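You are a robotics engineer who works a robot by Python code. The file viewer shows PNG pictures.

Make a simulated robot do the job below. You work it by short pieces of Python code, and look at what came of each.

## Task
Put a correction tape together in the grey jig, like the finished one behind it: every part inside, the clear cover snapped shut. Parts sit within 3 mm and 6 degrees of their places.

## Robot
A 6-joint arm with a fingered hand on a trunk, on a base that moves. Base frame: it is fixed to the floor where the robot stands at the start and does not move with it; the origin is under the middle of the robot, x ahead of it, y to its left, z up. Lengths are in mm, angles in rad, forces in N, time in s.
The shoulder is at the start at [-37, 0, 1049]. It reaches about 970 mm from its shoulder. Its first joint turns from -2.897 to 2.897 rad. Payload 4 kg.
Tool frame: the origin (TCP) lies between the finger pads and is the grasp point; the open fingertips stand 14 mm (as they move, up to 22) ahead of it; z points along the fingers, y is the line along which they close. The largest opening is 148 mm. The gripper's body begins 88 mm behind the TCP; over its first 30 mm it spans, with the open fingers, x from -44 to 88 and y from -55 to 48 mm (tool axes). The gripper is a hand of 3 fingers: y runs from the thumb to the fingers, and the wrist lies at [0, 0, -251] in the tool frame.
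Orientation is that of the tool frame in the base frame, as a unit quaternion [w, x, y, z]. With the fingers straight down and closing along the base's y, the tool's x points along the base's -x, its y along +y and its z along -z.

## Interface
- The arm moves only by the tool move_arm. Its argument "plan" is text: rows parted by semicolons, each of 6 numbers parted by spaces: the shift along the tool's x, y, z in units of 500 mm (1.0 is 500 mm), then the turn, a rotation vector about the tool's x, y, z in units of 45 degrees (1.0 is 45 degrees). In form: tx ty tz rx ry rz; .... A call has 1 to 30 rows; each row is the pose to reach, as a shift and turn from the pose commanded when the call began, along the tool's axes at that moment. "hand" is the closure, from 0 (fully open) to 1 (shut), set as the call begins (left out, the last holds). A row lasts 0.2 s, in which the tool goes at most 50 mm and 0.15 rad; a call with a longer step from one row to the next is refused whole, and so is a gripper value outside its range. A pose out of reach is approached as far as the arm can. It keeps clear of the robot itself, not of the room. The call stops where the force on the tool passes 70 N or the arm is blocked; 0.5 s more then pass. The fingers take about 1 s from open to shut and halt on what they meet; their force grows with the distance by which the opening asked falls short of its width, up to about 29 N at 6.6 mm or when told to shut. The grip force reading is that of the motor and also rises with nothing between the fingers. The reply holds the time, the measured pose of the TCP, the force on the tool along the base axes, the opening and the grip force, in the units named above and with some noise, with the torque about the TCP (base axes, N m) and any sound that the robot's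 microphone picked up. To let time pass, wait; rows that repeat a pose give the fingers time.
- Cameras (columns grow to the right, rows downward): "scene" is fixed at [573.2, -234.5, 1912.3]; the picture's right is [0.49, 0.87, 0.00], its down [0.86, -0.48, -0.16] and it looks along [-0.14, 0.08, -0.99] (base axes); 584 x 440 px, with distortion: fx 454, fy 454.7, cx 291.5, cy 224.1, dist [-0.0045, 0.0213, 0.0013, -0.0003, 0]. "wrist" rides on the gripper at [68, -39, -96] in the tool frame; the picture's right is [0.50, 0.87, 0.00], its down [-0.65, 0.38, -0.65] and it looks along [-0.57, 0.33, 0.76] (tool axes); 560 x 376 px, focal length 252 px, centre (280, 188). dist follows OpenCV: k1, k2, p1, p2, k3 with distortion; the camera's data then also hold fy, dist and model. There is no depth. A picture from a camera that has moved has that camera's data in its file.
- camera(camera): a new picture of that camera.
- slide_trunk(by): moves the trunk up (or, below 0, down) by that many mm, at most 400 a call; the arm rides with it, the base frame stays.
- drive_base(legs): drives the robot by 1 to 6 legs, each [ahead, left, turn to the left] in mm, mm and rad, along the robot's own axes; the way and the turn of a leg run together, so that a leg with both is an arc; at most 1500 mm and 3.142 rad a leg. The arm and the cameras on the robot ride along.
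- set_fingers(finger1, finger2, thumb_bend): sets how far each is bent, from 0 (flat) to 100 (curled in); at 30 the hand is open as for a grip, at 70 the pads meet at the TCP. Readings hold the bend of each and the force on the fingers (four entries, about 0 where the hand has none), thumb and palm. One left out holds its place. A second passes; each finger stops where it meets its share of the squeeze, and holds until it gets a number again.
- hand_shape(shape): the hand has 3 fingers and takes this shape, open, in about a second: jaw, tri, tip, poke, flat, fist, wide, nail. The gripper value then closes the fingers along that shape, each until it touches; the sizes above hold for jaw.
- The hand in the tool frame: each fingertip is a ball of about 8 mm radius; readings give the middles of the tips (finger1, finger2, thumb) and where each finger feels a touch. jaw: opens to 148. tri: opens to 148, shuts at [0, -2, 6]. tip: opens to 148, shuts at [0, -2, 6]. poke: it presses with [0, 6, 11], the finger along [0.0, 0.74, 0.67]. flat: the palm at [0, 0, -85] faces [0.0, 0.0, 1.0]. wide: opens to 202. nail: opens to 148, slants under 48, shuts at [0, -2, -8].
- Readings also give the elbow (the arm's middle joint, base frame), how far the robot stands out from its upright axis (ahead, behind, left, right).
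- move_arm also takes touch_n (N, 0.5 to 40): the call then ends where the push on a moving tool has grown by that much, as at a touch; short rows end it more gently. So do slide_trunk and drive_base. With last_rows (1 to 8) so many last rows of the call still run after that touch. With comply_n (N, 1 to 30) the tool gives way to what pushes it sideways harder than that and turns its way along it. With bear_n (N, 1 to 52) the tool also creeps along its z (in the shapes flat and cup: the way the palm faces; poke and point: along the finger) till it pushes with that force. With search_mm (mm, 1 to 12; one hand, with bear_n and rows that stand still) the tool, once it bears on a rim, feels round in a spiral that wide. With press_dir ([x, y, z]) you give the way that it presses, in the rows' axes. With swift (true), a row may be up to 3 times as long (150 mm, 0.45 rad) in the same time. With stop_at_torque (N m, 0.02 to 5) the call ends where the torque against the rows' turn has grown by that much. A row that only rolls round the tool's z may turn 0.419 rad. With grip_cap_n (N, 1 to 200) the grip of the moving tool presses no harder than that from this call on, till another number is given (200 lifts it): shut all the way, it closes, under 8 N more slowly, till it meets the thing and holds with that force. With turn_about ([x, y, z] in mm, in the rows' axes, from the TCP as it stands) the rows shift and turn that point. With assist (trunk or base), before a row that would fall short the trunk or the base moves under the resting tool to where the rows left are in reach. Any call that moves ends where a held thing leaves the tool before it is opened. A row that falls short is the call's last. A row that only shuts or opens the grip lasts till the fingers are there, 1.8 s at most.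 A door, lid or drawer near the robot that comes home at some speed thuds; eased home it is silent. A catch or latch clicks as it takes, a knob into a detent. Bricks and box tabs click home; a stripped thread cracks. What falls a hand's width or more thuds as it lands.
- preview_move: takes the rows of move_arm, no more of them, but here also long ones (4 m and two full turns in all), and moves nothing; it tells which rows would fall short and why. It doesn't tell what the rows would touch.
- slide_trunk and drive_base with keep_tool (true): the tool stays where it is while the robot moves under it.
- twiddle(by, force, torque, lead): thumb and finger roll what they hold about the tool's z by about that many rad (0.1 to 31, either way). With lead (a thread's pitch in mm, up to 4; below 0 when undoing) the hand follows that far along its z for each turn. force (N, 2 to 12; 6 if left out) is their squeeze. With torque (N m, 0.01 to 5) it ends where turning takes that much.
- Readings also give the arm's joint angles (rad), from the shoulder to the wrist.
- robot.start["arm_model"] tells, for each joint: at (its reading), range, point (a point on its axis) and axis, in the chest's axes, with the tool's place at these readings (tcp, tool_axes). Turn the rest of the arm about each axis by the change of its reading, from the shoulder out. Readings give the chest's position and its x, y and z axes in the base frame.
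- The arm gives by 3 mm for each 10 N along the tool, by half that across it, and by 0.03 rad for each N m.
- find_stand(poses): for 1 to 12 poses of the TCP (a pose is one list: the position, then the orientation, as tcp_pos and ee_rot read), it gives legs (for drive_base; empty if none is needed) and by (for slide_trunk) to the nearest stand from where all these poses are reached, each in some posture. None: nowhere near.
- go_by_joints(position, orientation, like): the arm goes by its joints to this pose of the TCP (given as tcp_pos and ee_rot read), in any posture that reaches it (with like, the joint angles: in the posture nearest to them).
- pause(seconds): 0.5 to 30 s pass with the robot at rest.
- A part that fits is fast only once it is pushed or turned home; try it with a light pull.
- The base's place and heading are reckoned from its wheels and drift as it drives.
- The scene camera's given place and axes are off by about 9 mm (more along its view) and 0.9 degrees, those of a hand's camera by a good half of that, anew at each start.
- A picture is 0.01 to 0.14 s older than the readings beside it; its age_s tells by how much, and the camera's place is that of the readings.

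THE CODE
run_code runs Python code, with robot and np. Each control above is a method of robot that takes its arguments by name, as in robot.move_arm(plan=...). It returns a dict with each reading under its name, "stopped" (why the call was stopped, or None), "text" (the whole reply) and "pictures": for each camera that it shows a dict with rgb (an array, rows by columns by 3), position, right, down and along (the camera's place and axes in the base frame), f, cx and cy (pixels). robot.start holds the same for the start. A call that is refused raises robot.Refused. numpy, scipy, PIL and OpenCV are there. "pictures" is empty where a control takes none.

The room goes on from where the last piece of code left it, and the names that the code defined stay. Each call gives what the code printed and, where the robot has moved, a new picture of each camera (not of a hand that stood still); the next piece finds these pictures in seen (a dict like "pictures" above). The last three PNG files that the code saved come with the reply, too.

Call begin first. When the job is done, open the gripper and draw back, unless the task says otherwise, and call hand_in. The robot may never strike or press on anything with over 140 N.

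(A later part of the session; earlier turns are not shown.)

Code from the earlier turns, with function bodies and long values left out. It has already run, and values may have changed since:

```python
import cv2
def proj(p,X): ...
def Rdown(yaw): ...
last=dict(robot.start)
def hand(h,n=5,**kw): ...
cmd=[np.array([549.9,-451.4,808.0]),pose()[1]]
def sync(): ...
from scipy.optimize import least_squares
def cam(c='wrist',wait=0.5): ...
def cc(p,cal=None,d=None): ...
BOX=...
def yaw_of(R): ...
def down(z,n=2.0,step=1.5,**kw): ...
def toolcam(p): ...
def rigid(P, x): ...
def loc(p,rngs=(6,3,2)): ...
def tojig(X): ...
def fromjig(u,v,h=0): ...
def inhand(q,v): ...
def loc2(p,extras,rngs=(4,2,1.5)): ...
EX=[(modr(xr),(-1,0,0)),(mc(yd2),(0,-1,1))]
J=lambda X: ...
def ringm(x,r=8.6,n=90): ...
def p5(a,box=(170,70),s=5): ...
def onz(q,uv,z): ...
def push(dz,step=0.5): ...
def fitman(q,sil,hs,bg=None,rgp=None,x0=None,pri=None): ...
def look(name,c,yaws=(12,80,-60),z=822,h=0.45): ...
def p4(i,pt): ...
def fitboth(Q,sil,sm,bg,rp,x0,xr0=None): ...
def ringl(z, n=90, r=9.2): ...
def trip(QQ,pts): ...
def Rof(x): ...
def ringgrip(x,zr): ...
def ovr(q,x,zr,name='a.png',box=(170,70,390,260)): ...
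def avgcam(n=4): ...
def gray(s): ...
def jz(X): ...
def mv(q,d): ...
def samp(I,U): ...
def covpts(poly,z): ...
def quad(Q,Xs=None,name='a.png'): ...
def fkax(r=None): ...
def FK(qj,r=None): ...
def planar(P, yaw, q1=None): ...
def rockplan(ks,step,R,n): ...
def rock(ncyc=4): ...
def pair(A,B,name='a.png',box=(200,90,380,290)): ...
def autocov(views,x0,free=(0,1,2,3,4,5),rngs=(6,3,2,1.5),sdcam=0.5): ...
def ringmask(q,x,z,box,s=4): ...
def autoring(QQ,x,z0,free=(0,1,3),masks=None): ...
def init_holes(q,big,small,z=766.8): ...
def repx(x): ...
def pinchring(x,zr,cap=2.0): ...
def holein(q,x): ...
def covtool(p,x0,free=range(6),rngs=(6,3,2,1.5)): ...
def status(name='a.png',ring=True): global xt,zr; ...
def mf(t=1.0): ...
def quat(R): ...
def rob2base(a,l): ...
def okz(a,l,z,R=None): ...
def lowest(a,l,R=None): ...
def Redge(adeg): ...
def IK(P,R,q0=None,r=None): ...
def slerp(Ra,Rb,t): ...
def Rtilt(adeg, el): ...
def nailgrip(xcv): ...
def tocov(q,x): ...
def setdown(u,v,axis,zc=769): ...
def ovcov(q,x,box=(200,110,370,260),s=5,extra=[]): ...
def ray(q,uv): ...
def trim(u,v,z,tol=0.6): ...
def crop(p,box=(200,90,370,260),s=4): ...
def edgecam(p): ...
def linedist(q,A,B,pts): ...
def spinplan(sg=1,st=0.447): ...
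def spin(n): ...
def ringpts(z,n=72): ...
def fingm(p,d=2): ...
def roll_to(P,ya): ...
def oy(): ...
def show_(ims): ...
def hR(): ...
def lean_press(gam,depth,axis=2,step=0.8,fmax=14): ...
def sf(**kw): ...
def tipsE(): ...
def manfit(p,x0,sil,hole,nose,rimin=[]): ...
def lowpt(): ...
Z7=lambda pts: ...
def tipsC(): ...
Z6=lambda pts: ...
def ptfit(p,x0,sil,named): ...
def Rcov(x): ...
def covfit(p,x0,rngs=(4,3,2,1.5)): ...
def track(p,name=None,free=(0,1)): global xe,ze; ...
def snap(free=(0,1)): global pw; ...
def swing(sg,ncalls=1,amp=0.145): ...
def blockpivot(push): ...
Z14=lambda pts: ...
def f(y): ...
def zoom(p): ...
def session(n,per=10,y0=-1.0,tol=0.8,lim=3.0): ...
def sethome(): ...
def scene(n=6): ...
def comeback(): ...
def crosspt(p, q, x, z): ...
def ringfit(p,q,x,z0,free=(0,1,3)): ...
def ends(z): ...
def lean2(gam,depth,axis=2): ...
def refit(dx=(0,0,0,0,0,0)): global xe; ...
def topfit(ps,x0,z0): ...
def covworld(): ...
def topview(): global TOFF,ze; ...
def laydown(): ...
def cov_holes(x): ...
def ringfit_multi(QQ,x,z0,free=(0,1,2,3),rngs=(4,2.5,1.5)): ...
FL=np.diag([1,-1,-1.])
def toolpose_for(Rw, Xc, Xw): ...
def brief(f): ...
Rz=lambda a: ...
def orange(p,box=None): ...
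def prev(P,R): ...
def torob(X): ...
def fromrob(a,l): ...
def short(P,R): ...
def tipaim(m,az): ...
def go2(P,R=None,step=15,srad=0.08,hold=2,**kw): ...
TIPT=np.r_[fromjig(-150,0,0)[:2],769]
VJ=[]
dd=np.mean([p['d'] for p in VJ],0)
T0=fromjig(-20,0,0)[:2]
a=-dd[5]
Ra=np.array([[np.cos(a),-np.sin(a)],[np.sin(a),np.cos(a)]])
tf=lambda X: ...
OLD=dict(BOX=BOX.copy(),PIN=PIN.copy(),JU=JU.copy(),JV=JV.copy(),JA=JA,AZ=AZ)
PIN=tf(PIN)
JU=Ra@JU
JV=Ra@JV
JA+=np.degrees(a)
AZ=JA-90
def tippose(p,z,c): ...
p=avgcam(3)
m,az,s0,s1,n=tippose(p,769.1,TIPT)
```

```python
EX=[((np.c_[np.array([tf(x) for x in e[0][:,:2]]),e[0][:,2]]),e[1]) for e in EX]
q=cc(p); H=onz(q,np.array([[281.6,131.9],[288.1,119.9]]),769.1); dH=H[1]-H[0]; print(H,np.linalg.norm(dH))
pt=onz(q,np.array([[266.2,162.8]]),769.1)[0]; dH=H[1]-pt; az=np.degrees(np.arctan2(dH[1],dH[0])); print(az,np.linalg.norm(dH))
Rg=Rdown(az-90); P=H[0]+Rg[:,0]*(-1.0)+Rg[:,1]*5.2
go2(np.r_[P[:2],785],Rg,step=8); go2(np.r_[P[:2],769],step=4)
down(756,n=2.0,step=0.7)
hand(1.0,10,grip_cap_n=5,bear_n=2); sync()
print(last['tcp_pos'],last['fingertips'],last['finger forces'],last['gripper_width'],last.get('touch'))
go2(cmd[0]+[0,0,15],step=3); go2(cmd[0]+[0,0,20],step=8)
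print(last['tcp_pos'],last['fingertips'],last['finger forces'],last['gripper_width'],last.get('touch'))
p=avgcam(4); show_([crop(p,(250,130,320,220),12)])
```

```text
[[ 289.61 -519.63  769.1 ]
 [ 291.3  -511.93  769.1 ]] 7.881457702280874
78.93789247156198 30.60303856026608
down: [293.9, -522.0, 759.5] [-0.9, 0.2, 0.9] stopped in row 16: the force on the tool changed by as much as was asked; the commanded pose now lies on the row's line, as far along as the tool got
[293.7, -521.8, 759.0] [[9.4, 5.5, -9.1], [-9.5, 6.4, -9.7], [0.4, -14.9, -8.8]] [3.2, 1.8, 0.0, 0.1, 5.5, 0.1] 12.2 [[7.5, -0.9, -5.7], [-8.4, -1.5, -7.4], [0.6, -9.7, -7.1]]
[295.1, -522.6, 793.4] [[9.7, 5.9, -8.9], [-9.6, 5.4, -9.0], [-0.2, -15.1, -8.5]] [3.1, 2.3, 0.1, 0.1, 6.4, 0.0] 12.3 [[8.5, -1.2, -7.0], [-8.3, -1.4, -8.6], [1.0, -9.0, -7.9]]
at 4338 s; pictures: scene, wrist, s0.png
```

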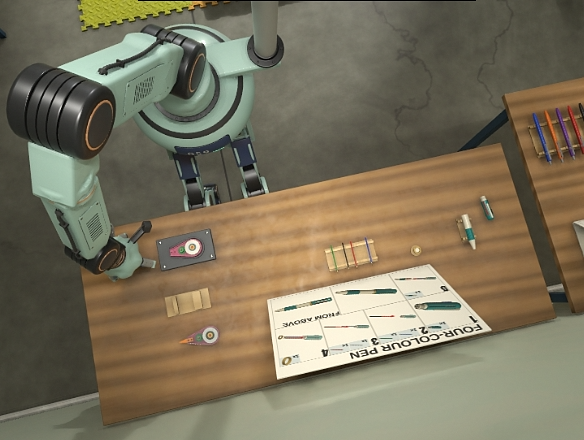

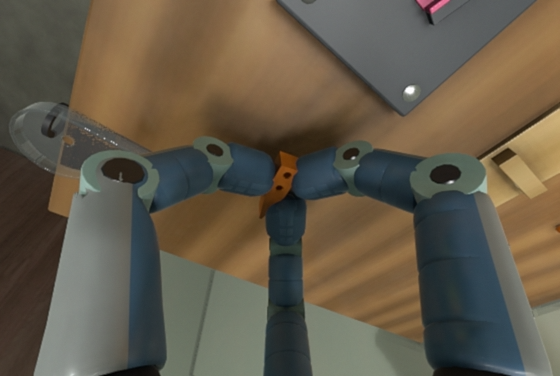

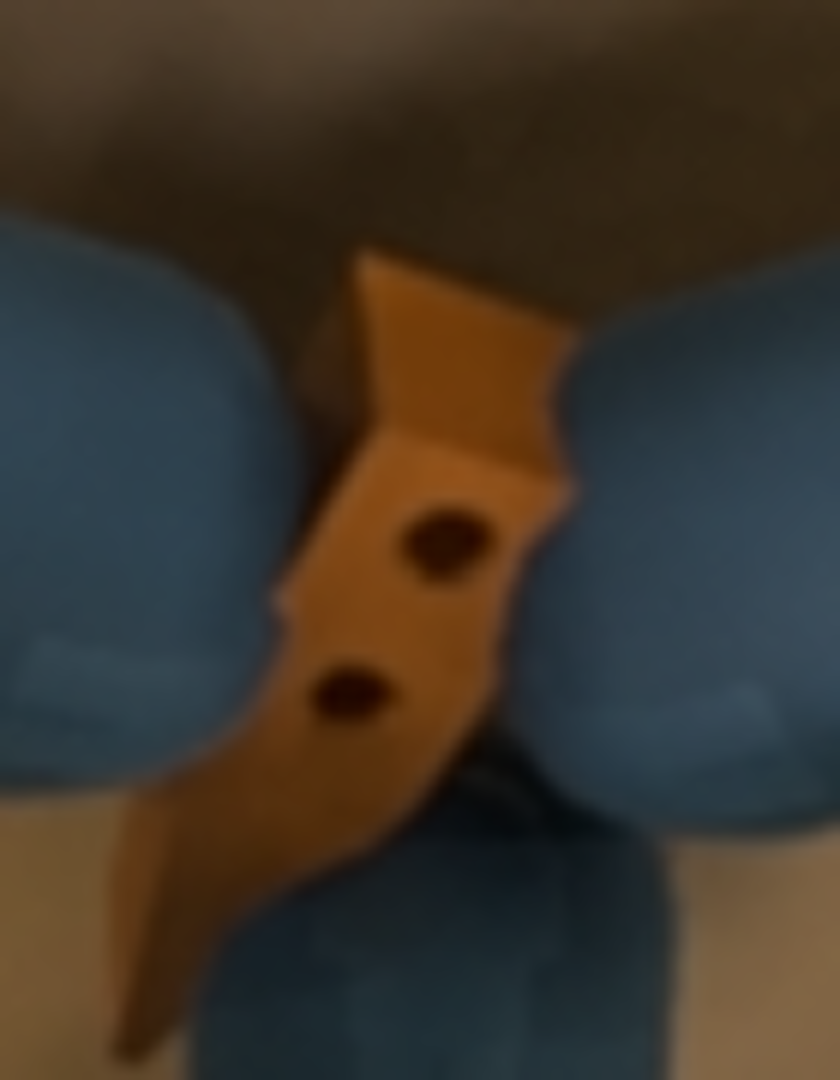

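```python
def mypnp(p,uv,Pm,x0,zp=None):
    q=toolcam(p)
    f=lambda x: np.r_[((proj(q,rigid(Pm,x))-uv)/0.3).ravel(), [] if zp is None else (x[2]-zp[0])/zp[1]]
    s=least_squares(f,x0); print(s.x[:3],np.degrees(s.x[3:]),(s.fun[:2*len(uv)]*0.3).round(1)); return s.x
c2p=lambda pts,o,s: np.array(pts,float)/s+np.array(o)-0.5
uv=c2p([(447,543),(351,693),(380,428),(581,488),(358,247),(130,1066)],(250,130),12)
Pm=np.array([(8,0,0),(0,0,0),(12.4,4.85,0),(12.4,-4.85,0),(12.4,4.85,-8.8),(-22.6,0,0)])
xtip=mypnp(p,uv,Pm,[1,5,9,0,0,0],(9.5,1.0))
ims=[]
for pv in VJ:
    q=cc(pv); c=proj(q,fromjig(-46,0.45,6))[0]
    box=(int(c[0])-18,int(c[1])-18,int(c[0])+18,int(c[1])+18)
    im=np.clip(crop(pv,box,13)*1.5,0,255).astype(np.uint8)
    for u in (-50.07,-42.07):
        for h in (4.3,8.3,10.3):
            X=(proj(q,fromjig(u,0.45,h))[0]-box[:2]+.5)*13
            cv2.circle(im,(int(X[0]),int(X[1])),2,(0,255,255),-1)
    ims.append(im)
show_(ims)
```

```text
[-0.44  3.84  8.19] [6.04 5.14 0.05] [-0.6 -0.1 -0.2  0.  -1.  -1.2  2.7  0.2 -0.8  1.7 -0.1 -0.5]
at 4338 s; pictures: s1.png
```

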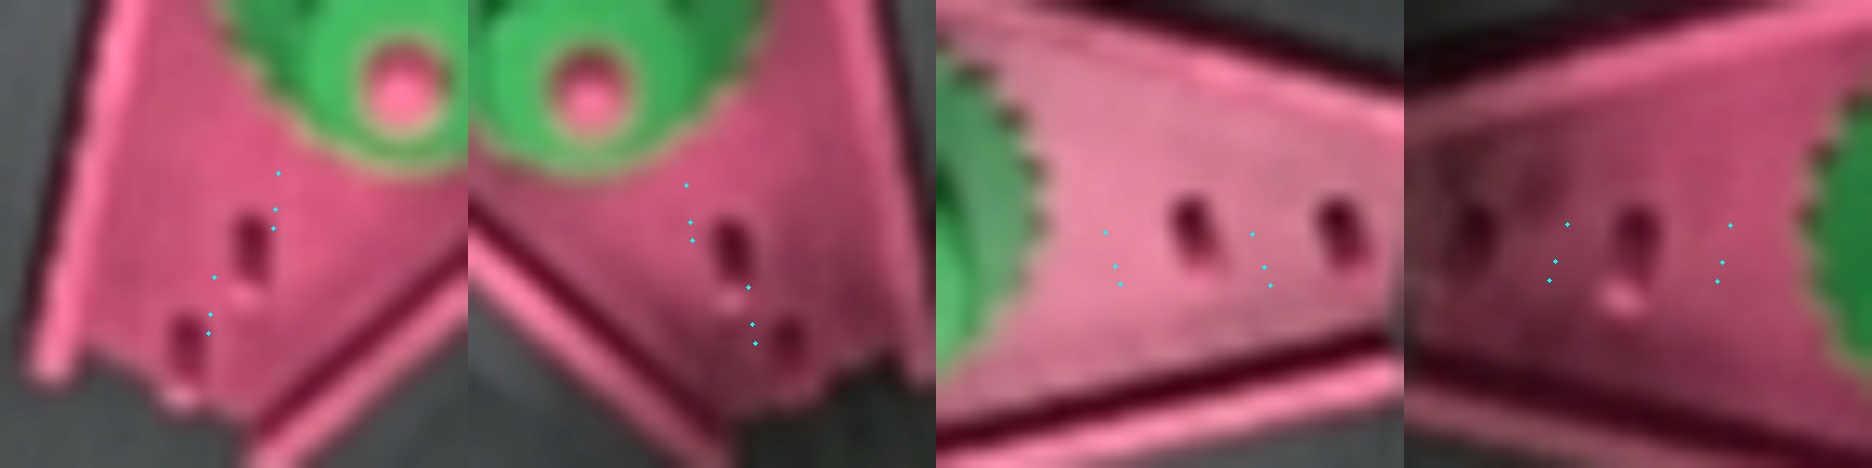

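```python
def triang(obs):
    f=lambda X: np.concatenate([proj(q,X)[0]-u for q,u in obs])
    s=least_squares(f,fromjig(-50,0,8)); return s.x,s.fun
QQ=[cc(pv) for pv in VJ]; offs=[]
for q in QQ:
    c=proj(q,fromjig(-46,0.45,6))[0]; offs.append((int(c[0])-18,int(c[1])-18))
for nm,pts in (('rear',{0:(247,293),1:(260,302),3:(218,299)}),('front',{0:(182,396),1:(322,393)}),('rearbase',{0:(252,230),1:(262,236),2:(255,213),3:(234,222)}),('frontbase',{0:(189,333),1:(318,335),2:(402,215),3:(72,220)})):
    X,f=triang([(QQ[k],c2p(v,offs[k],13)) for k,v in pts.items()]); print(nm,tojig(X),X[2],f.round(1))
q=toolcam(p)
def tm(w,h,xr): return np.array([(8,0,0),(0,0,0),(xr,w,0),(xr,-w,0),(xr,w,-h),(-22.6,0,0)])
f=lambda x: np.r_[((proj(q,rigid(tm(*x[6:]),x[:6]))-uv)/0.3).ravel(),(x[2]-9.3)/0.7,x[4:6]/0.03,(x[7]-8.8)/0.3]
s=least_squares(f,[1,5,9,0,0,0,4.5,8.8,12.4]); print(s.x[:3],np.degrees(s.x[3:6]),s.x[6:],(s.fun*0.3).round(1))
```

```text
rear [-46.31   0.1   11.19] 781.284091864218 [-0.3  0.2  0.3  0.   0.4 -0.2]
front [-53.96   0.04  11.01] 781.1081293171433 [ 0.1 -0.2  0.1  0.2]
rearbase [-46.85  -0.08   3.09] 773.1890946921834 [-0.2 -0.1  0.  -0.3  0.   0.1 -0.1  0.2]
frontbase [-54.86  -0.02   3.16] 773.2556260036706 [-0.2 -0.2  0.2 -0.2 -0.   0.2 -0.1  0.2]
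[ 1.2   4.84 10.41] [ 7.01  4.57 -0.76] [ 3.94  9.84 11.93] [-0.8 -0.4 -0.3 -0.   0.1 -0.2  0.5 -0.   0.3  0.7  0.2 -0.1  0.5  0.8 -0.1  1. ]
at 4338 s; pictures: none, as the robot has not moved
```

```python
go2(np.r_[cmd[0][:2],766],step=6)
down(757,n=1.0,step=0.7)
hand(0.8,6)
p0=avgcam(4)
go2(cmd[0]+[0,0,14],step=3)
p1=avgcam(4)
Pk,Rk=cmd[0].copy(),cmd[1].copy()
go2(Pk,Rz(-60)@Rk,srad=0.1); p2=avgcam(4)
go2(Pk,Rk,srad=0.1)
show_([np.clip(crop(x,(245,115,325,225),8)*1.4,0,255).astype(np.uint8) for x in (p0,p1,p2)])
```

```text
down: [294.6, -521.9, 759.1] [-1.5, 0.2, -0.3] stopped in row 11: the force on the tool changed by as much as was asked; the commanded pose now lies on the row's line, as far along as the tool got
at 4353 s; pictures: scene, wrist, s2.png
```

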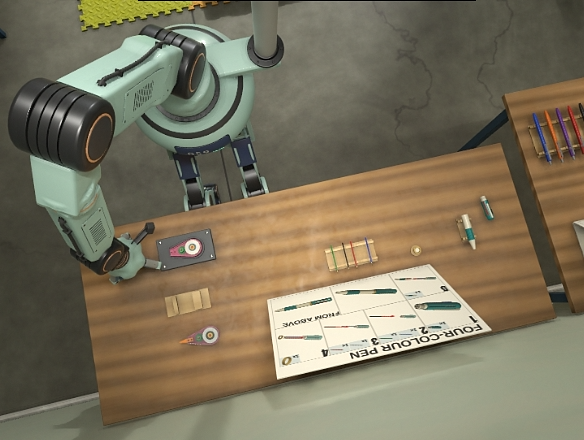

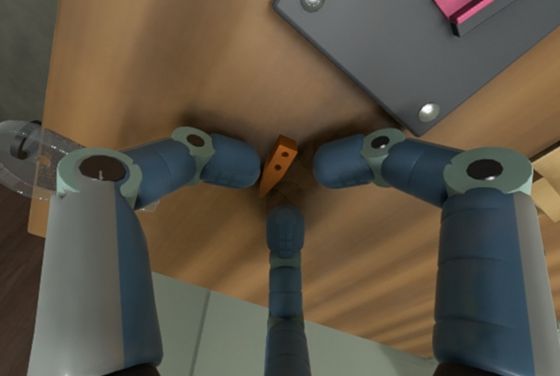

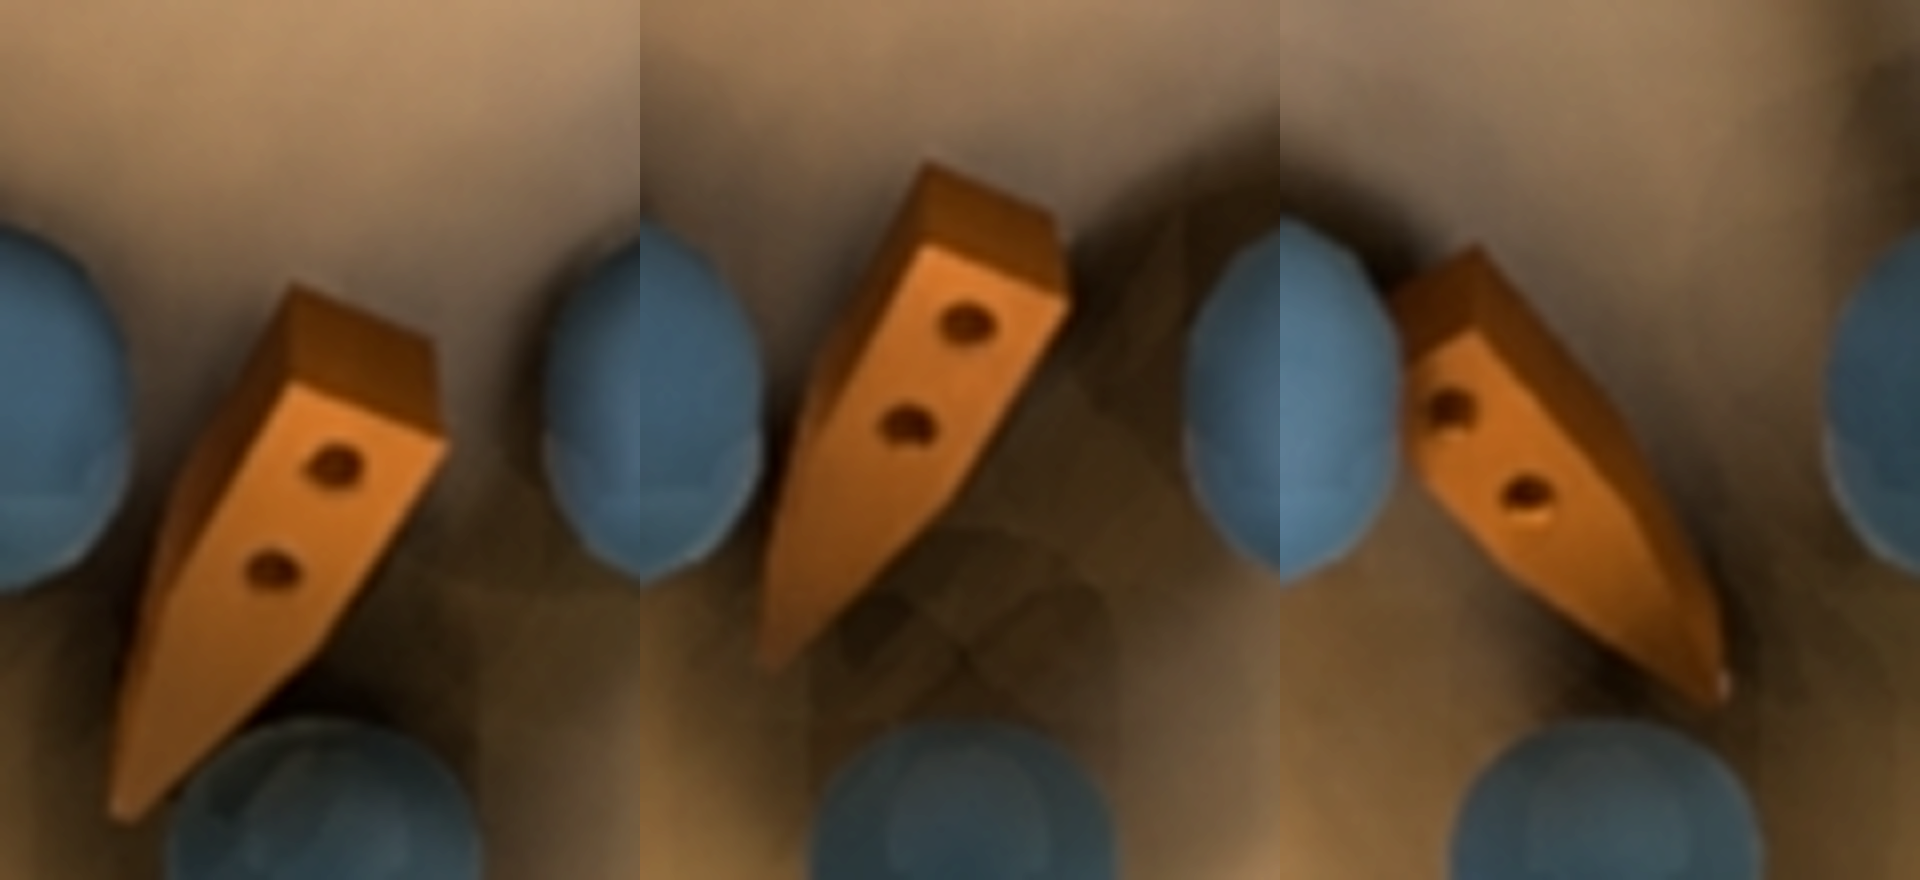

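```python
def tpts(d):
    w,h,xr,xp,hs=d
    return dict(RH=(hs,0,0),FH=(0,0,0),TL=(xr,w,0),TR=(xr,-w,0),BL=(xr,w,-h),BR=(xr,-w,-h),PT=(xp,0,0))
obs=[(p0,dict(RH=(335,466),FH=(272,570),TL=(292,380),TR=(451,440),BL=(292,281),BR=(436,339),PT=(121,821))),
     (p1,dict(RH=(329,324),FH=(268,426),TL=(287,243),TR=(432,300),BL=(286,160),BR=(418,215),PT=(130,673))),
     (p2,dict(RH=(170,410),FH=(248,496),TR=(196,330),BR=(196,243),PT=(440,706)))]
def f(x):
    d=x[:5]; M=tpts(d); out=[]
    for k,(pv,o) in enumerate(obs):
        xx=x[5+4*k:9+4*k]; q=cc(pv)
        X=rigid(np.array([M[n] for n in o]),np.r_[xx[:2],760.3+d[1]+xx[3],xx[2],0,0])
        out.append(((proj(q,X)-c2p(list(o.values()),(245,115),8))/0.3).ravel()); out.append([xx[3]/0.7])
    return np.concatenate(out+[[(d[4]-8)/0.1]])
s=least_squares(f,np.r_[4.5,8.8,12,-22.6,8,np.tile([290,-520,np.radians(79),0],3)]); print(s.x[:5],s.x[5:].reshape(3,4),np.abs(s.fun).max()*0.3)
TD=s.x[:5]; x1=s.x[9:13]
Rg=Rdown(np.degrees(x1[2])-90); P=np.r_[x1[:2],0]+Rg[:,0]*(-1.0)+Rg[:,1]*5.0
go2(np.r_[P[:2],770],Rg,step=4)
down(756,n=2.0,step=0.7)
hand(1.0,10,grip_cap_n=4,bear_n=2); sync()
pa=avgcam(4); print(last['tcp_pos'],last['fingertips'],last['finger forces'],last.get('touch'))
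go2(cmd[0]+[0,0,12],step=3)
pb=avgcam(4); print(last['tcp_pos'],last['fingertips'],last['finger forces'],last.get('touch'))
show_([np.clip(crop(x,(250,135,320,225),12)*1.6,0,255).astype(np.uint8) for x in (pa,pb)])
```

```text
[  4.54   9.43  11.99 -22.49   8.02] [[ 289.51 -519.72    1.47    0.43]
 [ 289.72 -519.61    1.47    0.12]
 [ 289.65 -519.4     1.47   -0.41]] 0.4166605258586742
down: [294.6, -521.7, 759.0] [-0.3, -0.6, 0.4] stopped in row 18: the force on the tool changed by as much as was asked; the commanded pose now lies on the row's line, as far along as the tool got
[295.8, -521.1, 758.6] [[10.6, 6.6, -8.9], [-9.2, 5.4, -9.0], [0.7, -14.9, -9.9]] [2.5, 2.8, 0.0, 0.1, 6.8, 0.1] [[8.6, -0.6, -5.5], [-8.0, 0.2, -4.9], [0.1, -10.6, -6.0]]
[296.4, -521.8, 770.3] [[10.6, 6.6, -8.9], [-9.2, 5.4, -9.0], [0.7, -14.9, -9.9]] [2.4, 2.2, 0.0, 0.0, 4.7, 0.0] [[8.9, 0.0, -7.0], [-7.5, -0.8, -6.7], [0.6, -9.4, -7.8]]
at 4363 s; pictures: scene, wrist, s3.png
```

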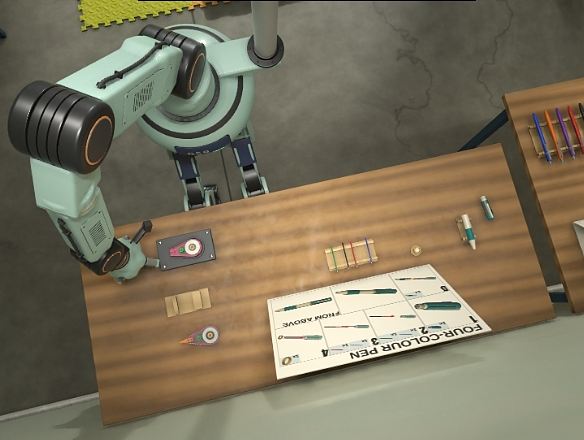

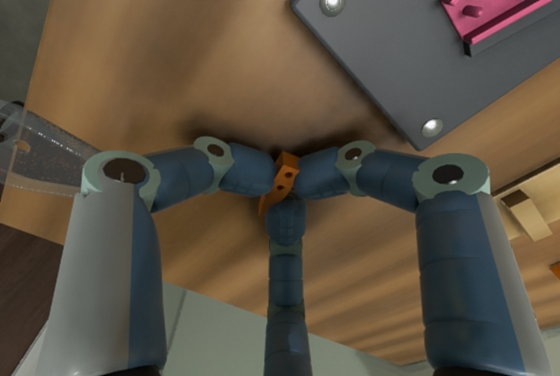

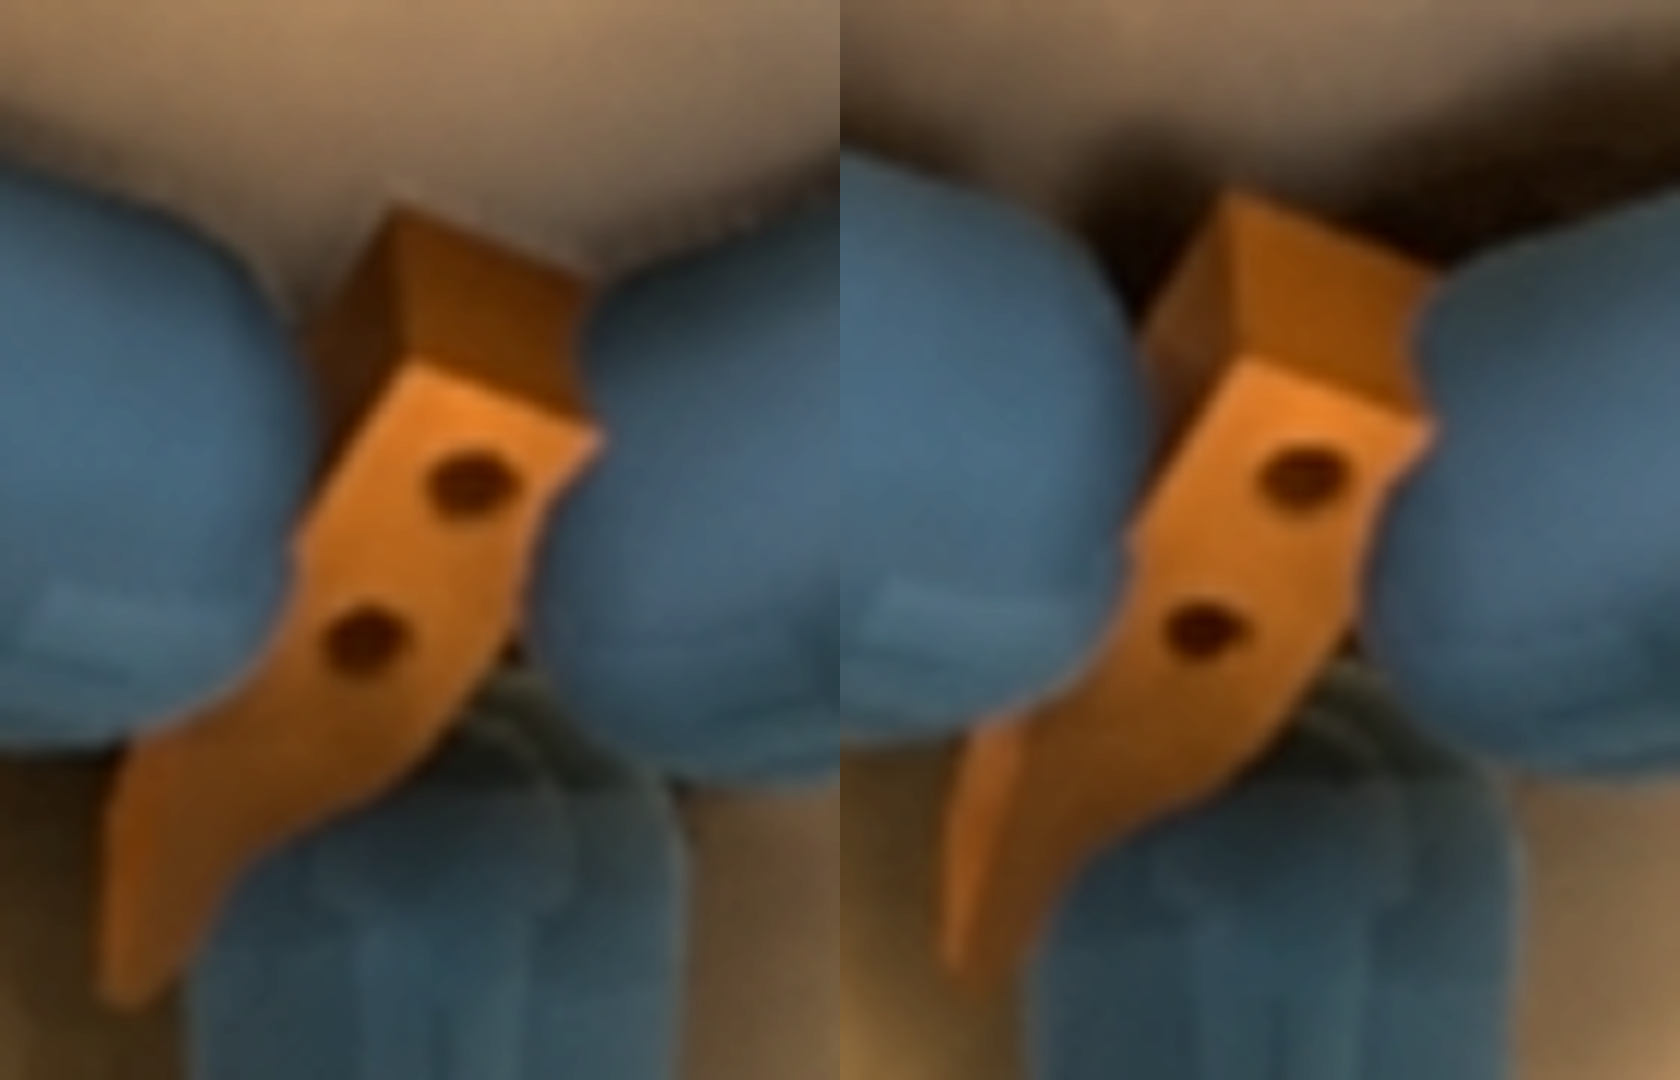

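```python
M=tpts(TD); o=dict(RH=(464,479),FH=(364,630),TL=(403,356),TR=(601,422),BL=(388,186),PT=(120,1000))
xtip=mypnp(pb,c2p(list(o.values()),(250,135),12),np.array([M[n] for n in o]),[1,5,10,0,0,0],(10.2,0.7))
HB=rigid(np.array([[0,0,-TD[1]],[8,0,-TD[1]]]),xtip)@FL; print(HB)
def aimtip(h,du=0,dv=0):
    Rw=Rz(JA+0.1); R=Rw@Rcov(xtip).T@FL
    return fromjig(-50.1+du,0.15+dv,h)-R@HB.mean(0),R
def chk2(n=2):
    out=[]
    for i in range(n):
        p=cam(); loc2(p,EX); q=cc(p); out.append([inhand(q,HB[0]),inhand(q,HB[1])])
    out=np.mean(out,0); print('holes',out,'F',last['mean force']); return p,out
P,R=aimtip(16); print(P,yaw_of(R),R[:,2])
go2(np.r_[cmd[0][:2],805],R,step=10,srad=0.04); go2(np.r_[P[:2],805],step=12); go2(P,step=4)
p,hl=chk2()
show_([np.clip(crop(p,(220,60,400,230),5)*1.3,0,255).astype(np.uint8)])
```

```text
[0.97 4.18 9.44] [4.27 3.09 0.45] [-0.4 -0.5 -0.3 -0.3 -0.6 -0.6  2.   0.9 -0.7  0.8  0.1 -0.2]
[[ 0.9  -4.69 -0.03]
 [ 8.88 -5.28  0.  ]]
[ 319.86 -440.78  786.31] -21.36280162752644 [ 0.05 -0.01 -1.  ]
  loc2 d [ 0.24  1.3  -0.59] n [43, 64] [165, 6] med 0.14 sd [0.18 0.11 0.12]
  loc2 d [ 0.28  1.32 -0.56] n [45, 64] [166, 6] med 0.14 sd [0.18 0.11 0.12]
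holes [[-53.3    1.02  14.81]
 [-45.3    1.12  14.85]] F [0.01, -0.18, -0.37]
at 4369 s; pictures: scene, wrist, s4.png
```

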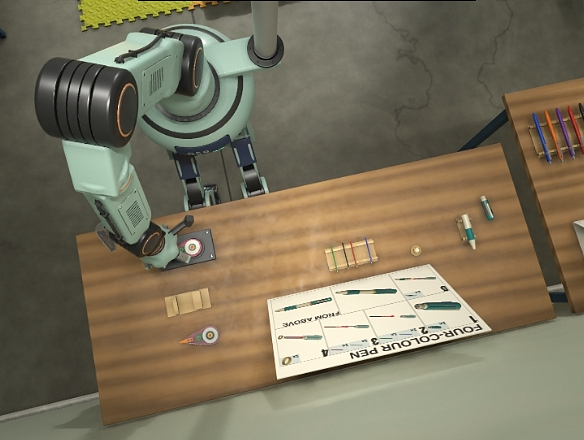

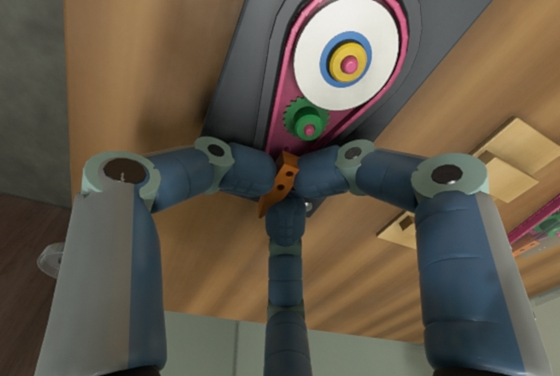

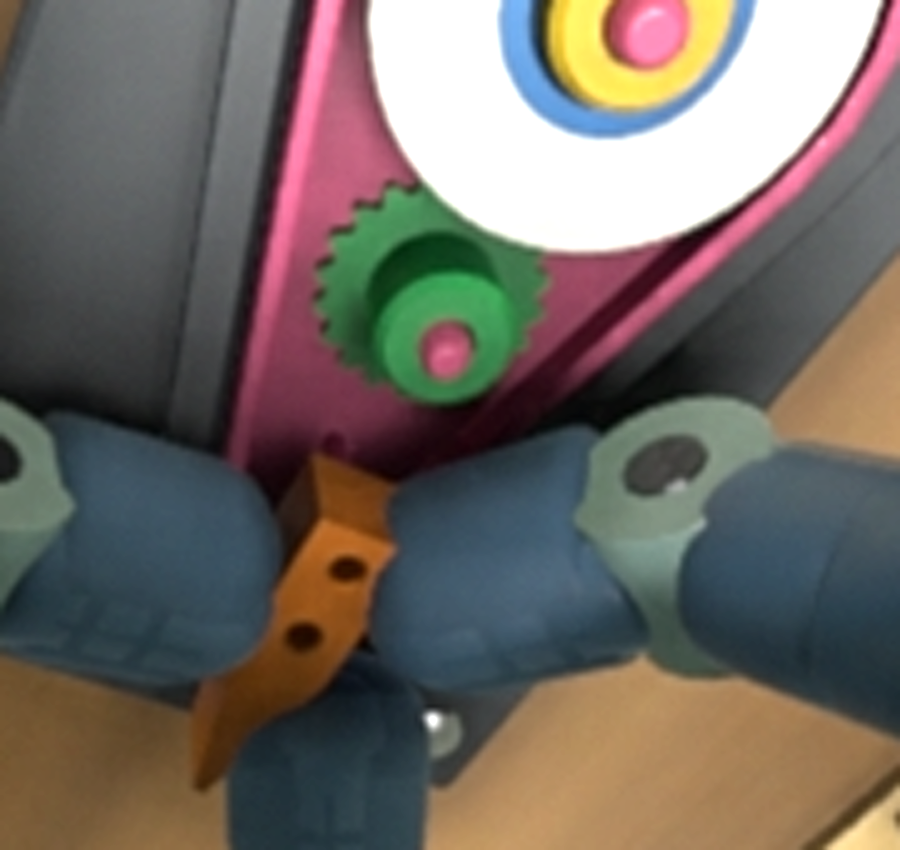

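```python
o.pop('TR')
xtip=mypnp(pb,c2p(list(o.values()),(250,135),12),np.array([M[n] for n in o]),xtip,(10.2,0.7))
HB=rigid(np.array([[0,0,-TD[1]],[8,0,-TD[1]]]),xtip)@FL; print(HB)
def fix(tg,hl):
    e=np.array(tg)-hl.mean(0); go2(cmd[0]+np.r_[e[0]*JU+e[1]*JV,e[2]],step=1.5)
P,R=aimtip(15); go2(cmd[0],R,srad=0.02)
for i in range(4):
    p,hl=chk2(1)
    e=np.array([-50.15,0.12,12.8])-hl.mean(0)
    if np.abs(e[:2]).max()<0.15 and abs(e[2])<0.6: break
    fix([-50.15,0.12,12.8],hl)
down(cmd[0][2]-5,n=0.8,step=0.4)
p,hl=chk2(1)
show_([np.clip(crop(p,(220,60,400,230),5)*1.3,0,255).astype(np.uint8)])
```

```text
[ 2.05  4.66 11.04] [ 4.09  3.41 -0.85] [ 0.2 -0.1  0.   0.1 -0.1 -0.2 -0.1  0.4 -0.  -0.2]
[[ 2.19 -5.22 -1.63]
 [10.17 -5.78 -1.79]]
  loc2 d [-0.52  1.15 -0.8 ] n [46, 63] [164, 1] med 0.15 sd [0.18 0.1  0.12]
holes [[-51.43   1.4   16.29]
 [-43.43   1.47  16.3 ]] F [-0.01, 0.2, 0.3]
  loc2 d [0.16 0.8  0.4 ] n [45, 64] [168, 1] med 0.14 sd [0.15 0.1  0.1 ]
holes [[-54.95  -0.44  13.31]
 [-46.95  -0.36  13.32]] F [0.09, 0.24, -0.11]
  loc2 d [-0.    1.22  0.23] n [45, 64] [166, 7] med 0.15 sd [0.17 0.1  0.11]
holes [[-54.7    0.53  13.21]
 [-46.7    0.61  13.23]] F [-0.01, 0.07, -0.04]
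  loc2 d [-0.36  1.35 -0.43] n [45, 65] [166, 3] med 0.15 sd [0.16 0.1  0.11]
holes [[-53.71   0.32  12.24]
 [-45.71   0.41  12.25]] F [-0.1, 0.29, -0.08]
down: [320.2, -442.9, 779.0] [-2.2, 0.1, 0.3] stopped in row 9: the force on the tool changed by as much as was asked; the commanded pose now lies on the row's line, as far along as the tool got
  loc2 d [-0.37  1.08 -0.09] n [45, 66] [167, 2] med 0.13 sd [0.15 0.1  0.11]
holes [[-53.28   0.02  10.42]
 [-45.28   0.1   10.44]] F [-0.24, 0.28, 0.66]
at 4378 s; pictures: scene, wrist, s5.png
```

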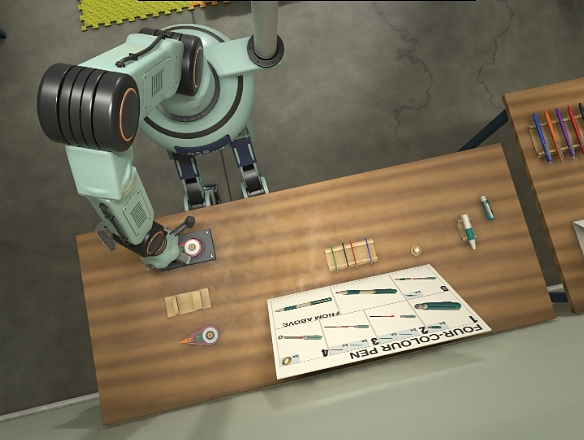

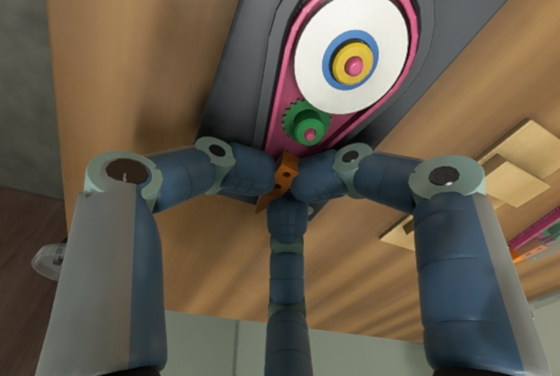

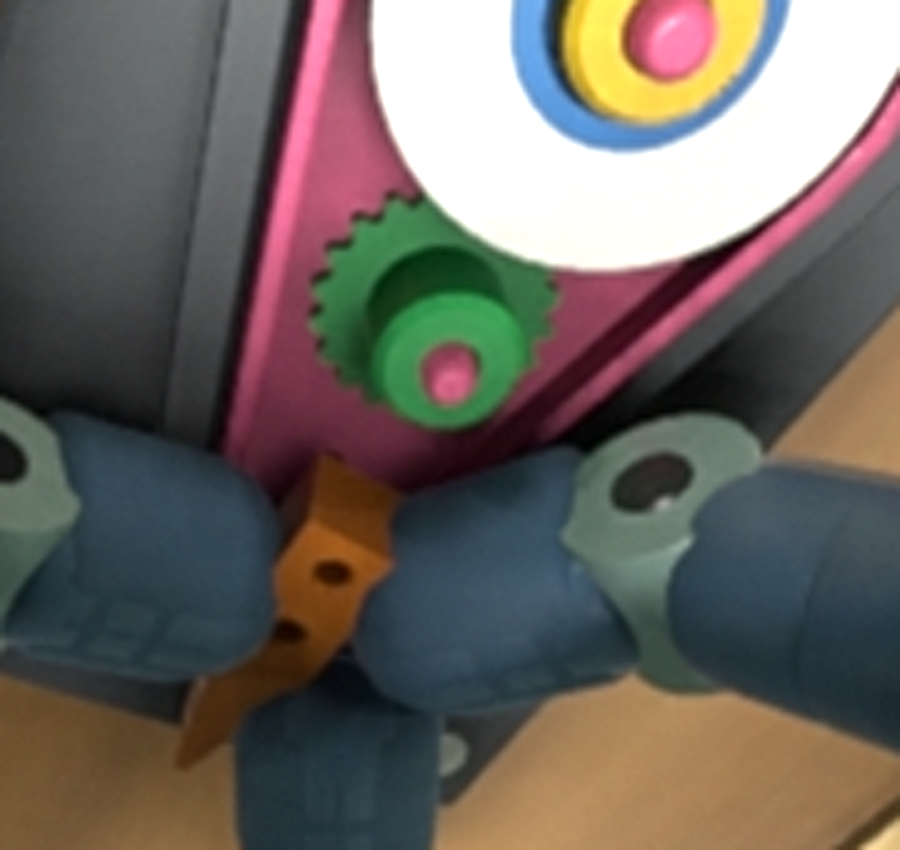

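```python
print(last['fingertips'],last['finger forces'],last.get('touch'),last['mean force'])
pc=avgcam(4)
show_([np.clip(crop(x,(245,135,320,225),12)*1.8,0,255).astype(np.uint8) for x in (pc,)])
```

```text
[[8.1, 6.7, -10.0], [-8.0, 5.7, -9.1], [-0.2, -14.0, -8.1]] [1.5, 0.7, 0.0, 0.0, 2.7, 0.1] [[6.2, -0.1, -3.2], [-5.2, -1.0, -2.5], [1.7, -9.6, -2.0]] [-0.24, 0.28, 0.66]
at 4379 s; pictures: scene, wrist, s6.png
```

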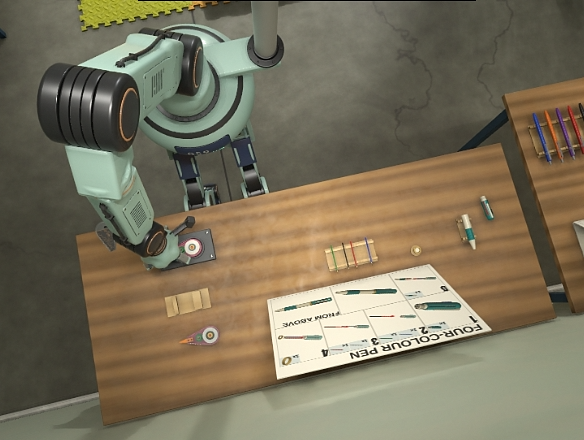

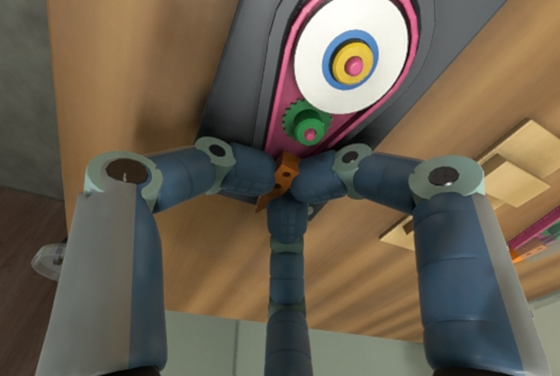

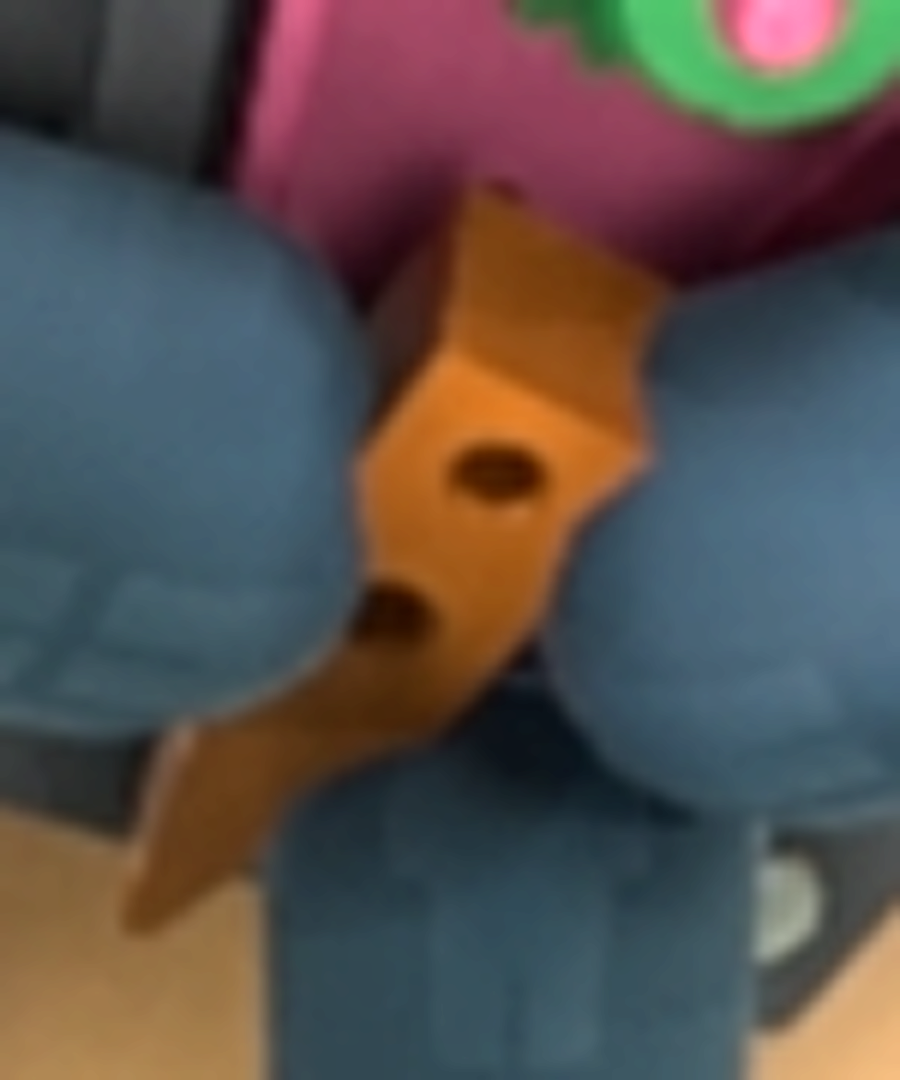

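```python
o2=dict(RH=(496,473),FH=(388,613),TL=(448,348),BL=(470,178),PT=(138,934))
loc2(pc,EX); q=cc(pc)
for zp in (None,(5,0.3),(7,0.3),(9,0.3)):
    x2=mypnp(pc,c2p(list(o2.values()),(245,135),12),np.array([M[n] for n in o2]),xtip,zp)
    Hh=rigid(np.array([[0,0,-TD[1]],[8,0,-TD[1]],[0,0,0],[8,0,0]]),x2)@FL
    print('   ',[inhand(q,h_).round(1) for h_ in Hh])
```

```text
loc2 d [-0.46  1.08 -0.14] n [45, 65] [168, 2] med 0.14 sd [0.15 0.1  0.11]
[ 1.67  5.79 10.25] [ 1.45 -3.61 -6.5 ] [ 0.4  0.2  0.3 -0.1 -0.4 -0.2 -0.1  0.1 -0.2 -0.1]
    [array([-52.8,  -0.1,   9.6]), array([-44.8,  -0.3,  10.4]), array([-53.7,   1.1,  18.9]), array([-45.7,   0.9,  19.7])]
[-1.48  3.95  5.55] [ 0.58 -3.57 -3.65] [ 0.2 -0.2  0.4 -0.7 -0.1 -0.4 -0.4  1.5 -0.  -0.4]
    [array([-56.6,  -2. ,   5.1]), array([-48.6,  -2.3,   5.5]), array([-57. ,  -0.8,  14.4]), array([-49. ,  -1.2,  14.8])]
[-0.27  4.66  7.36] [ 0.92 -3.61 -4.74] [ 0.3 -0.1  0.4 -0.4 -0.2 -0.3 -0.3  1.  -0.1 -0.3]
    [array([-55.1,  -1.3,   6.8]), array([-47.2,  -1.6,   7.4]), array([-55.7,  -0.1,  16.2]), array([-47.8,  -0.4,  16.7])]
[0.93 5.36 9.14] [ 1.25 -3.62 -5.83] [ 0.3  0.1  0.3 -0.2 -0.4 -0.3 -0.2  0.5 -0.1 -0.1]
    [array([-53.7,  -0.5,   8.6]), array([-45.7,  -0.8,   9.3]), array([-54.5,   0.7,  17.9]), array([-46.5,   0.4,  18.6])]
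at 4379 s; pictures: none, as the robot has not moved
```

```python
go2(cmd[0]+np.r_[-0.8*JV+0.2*JU,-0.4],step=0.5)
print(last['fingertips'],last['finger forces'],last.get('touch'),last['ft_force'])
pd=avgcam(3); print(pd['F'])
down(cmd[0][2]-1.5,n=1.5,step=0.3)
pe=avgcam(3); print(pe['F'],last['fingertips'],last['finger forces'],last.get('touch'))
show_([np.clip(crop(x,(245,135,320,225),10)*1.8,0,255).astype(np.uint8) for x in (pd,pe)])
```

```text
[[8.1, 6.7, -10.0], [-6.6, 4.7, -9.1], [-0.1, -11.7, -9.4]] [1.8, 1.4, 0.0, 0.0, 3.1, 0.0] [[5.4, -0.1, -6.3], [-5.9, -1.6, -7.4], [0.5, -9.4, -8.6]] [0.7, 0.8, 0.5]
[0.04, -0.13, -0.29]
down: [320.5, -443.3, 778.6] [-0.3, -0.2, 1.3] stopped in row 3: the force on the tool changed by as much as was asked; the commanded pose now lies on the row's line, as far along as the tool got
[-0.9, -0.33, 0.74] [[6.3, 4.6, -9.7], [-6.0, 4.0, -9.8], [-0.4, -11.3, -8.9]] [2.1, 0.0, 0.0, 0.1, 3.6, 0.0] [[3.3, 1.0, -5.8], None, [2.0, -8.7, -3.5]]
at 4382 s; pictures: scene, wrist, s0.png
```

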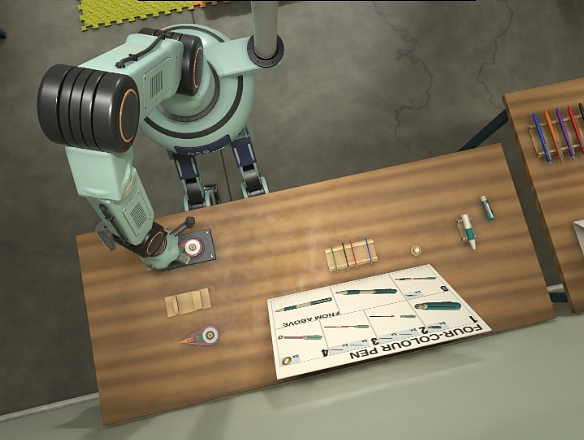

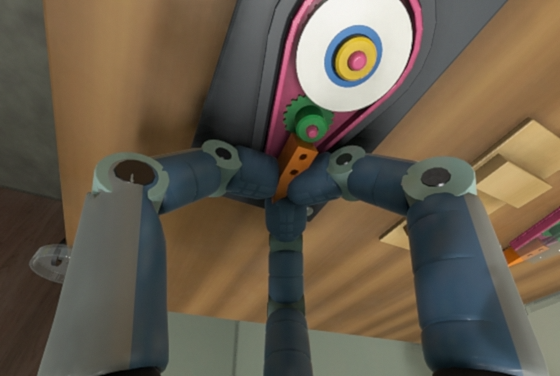

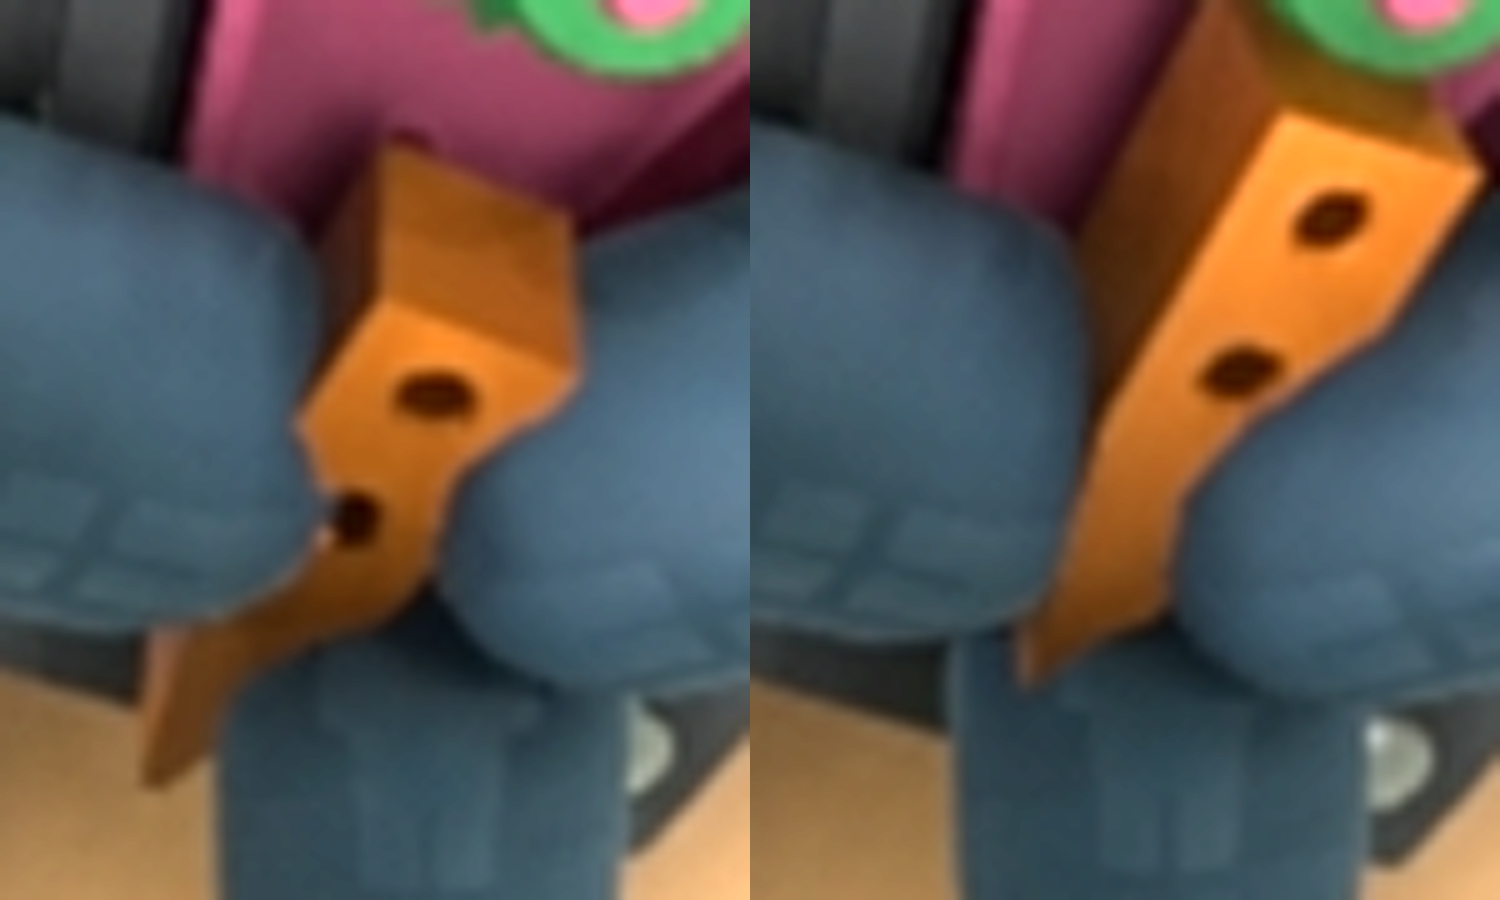

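```python
o3=dict(RH=(581,218),FH=(490,372),TL=(535,111),TR=(736,170),PT=(279,686))
loc2(pe,EX); q=cc(pe)
for zp in (None,(8,0.3),(11,0.3)):
    x3=mypnp(pe,c2p(list(o3.values()),(245,135),10),np.array([M[n] for n in o3]),[12,5,9,0,0,0],zp)
    Hh=rigid(np.array([[0,0,-TD[1]],[8,0,-TD[1]],[12,0,-TD[1]],[12,0,0],[-22.5,0,0]]),x3)@FL
    print('   ',[inhand(q,h_).round(1) for h_ in Hh])
show_([np.clip(crop(pe,(220,80,380,230),6)*1.5,0,255).astype(np.uint8)])
```

```text
loc2 d [ 0.27  0.3  -0.28] n [45, 65, 7] [168, 6] med 0.17 sd [0.15 0.1  0.1 ]
[13.55  4.83 12.37] [ 6.55 10.55 -3.29] [ 0.4  0.2  0.3 -1.1 -0.5  0.4  0.   0.2 -0.2  0.4]
    [array([-43.2,   0.2,  10.8]), array([-35.2,   0.6,  11.3]), array([-31.2,   0.7,  11.5]), array([-31.7,  -0.4,  20.8]), array([-66.1,  -2.1,  18.9])]
[11.2   3.01  8.28] [ 5.21  8.97 -0.62] [ 0.4  0.1  0.4 -1.4  0.   0.2 -0.8  0.6 -0.   0.3]
    [array([-46.2,  -2. ,   6.8]), array([-38.2,  -1.8,   6.9]), array([-34.2,  -1.6,   6.9]), array([-34.2,  -2.6,  16.3]), array([-68.7,  -3.5,  16.1])]
[12.82  4.27 11.09] [ 6.14 10.08 -2.48] [ 0.4  0.1  0.3 -1.2 -0.3  0.3 -0.3  0.3 -0.1  0.4]
    [array([-44.1,  -0.5,   9.6]), array([-36.1,  -0.2,   9.9]), array([-32.1,   0. ,  10.1]), array([-32.5,  -1.1,  19.4]), array([-66.9,  -2.5,  18. ])]
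at 4382 s; pictures: s1.png
```

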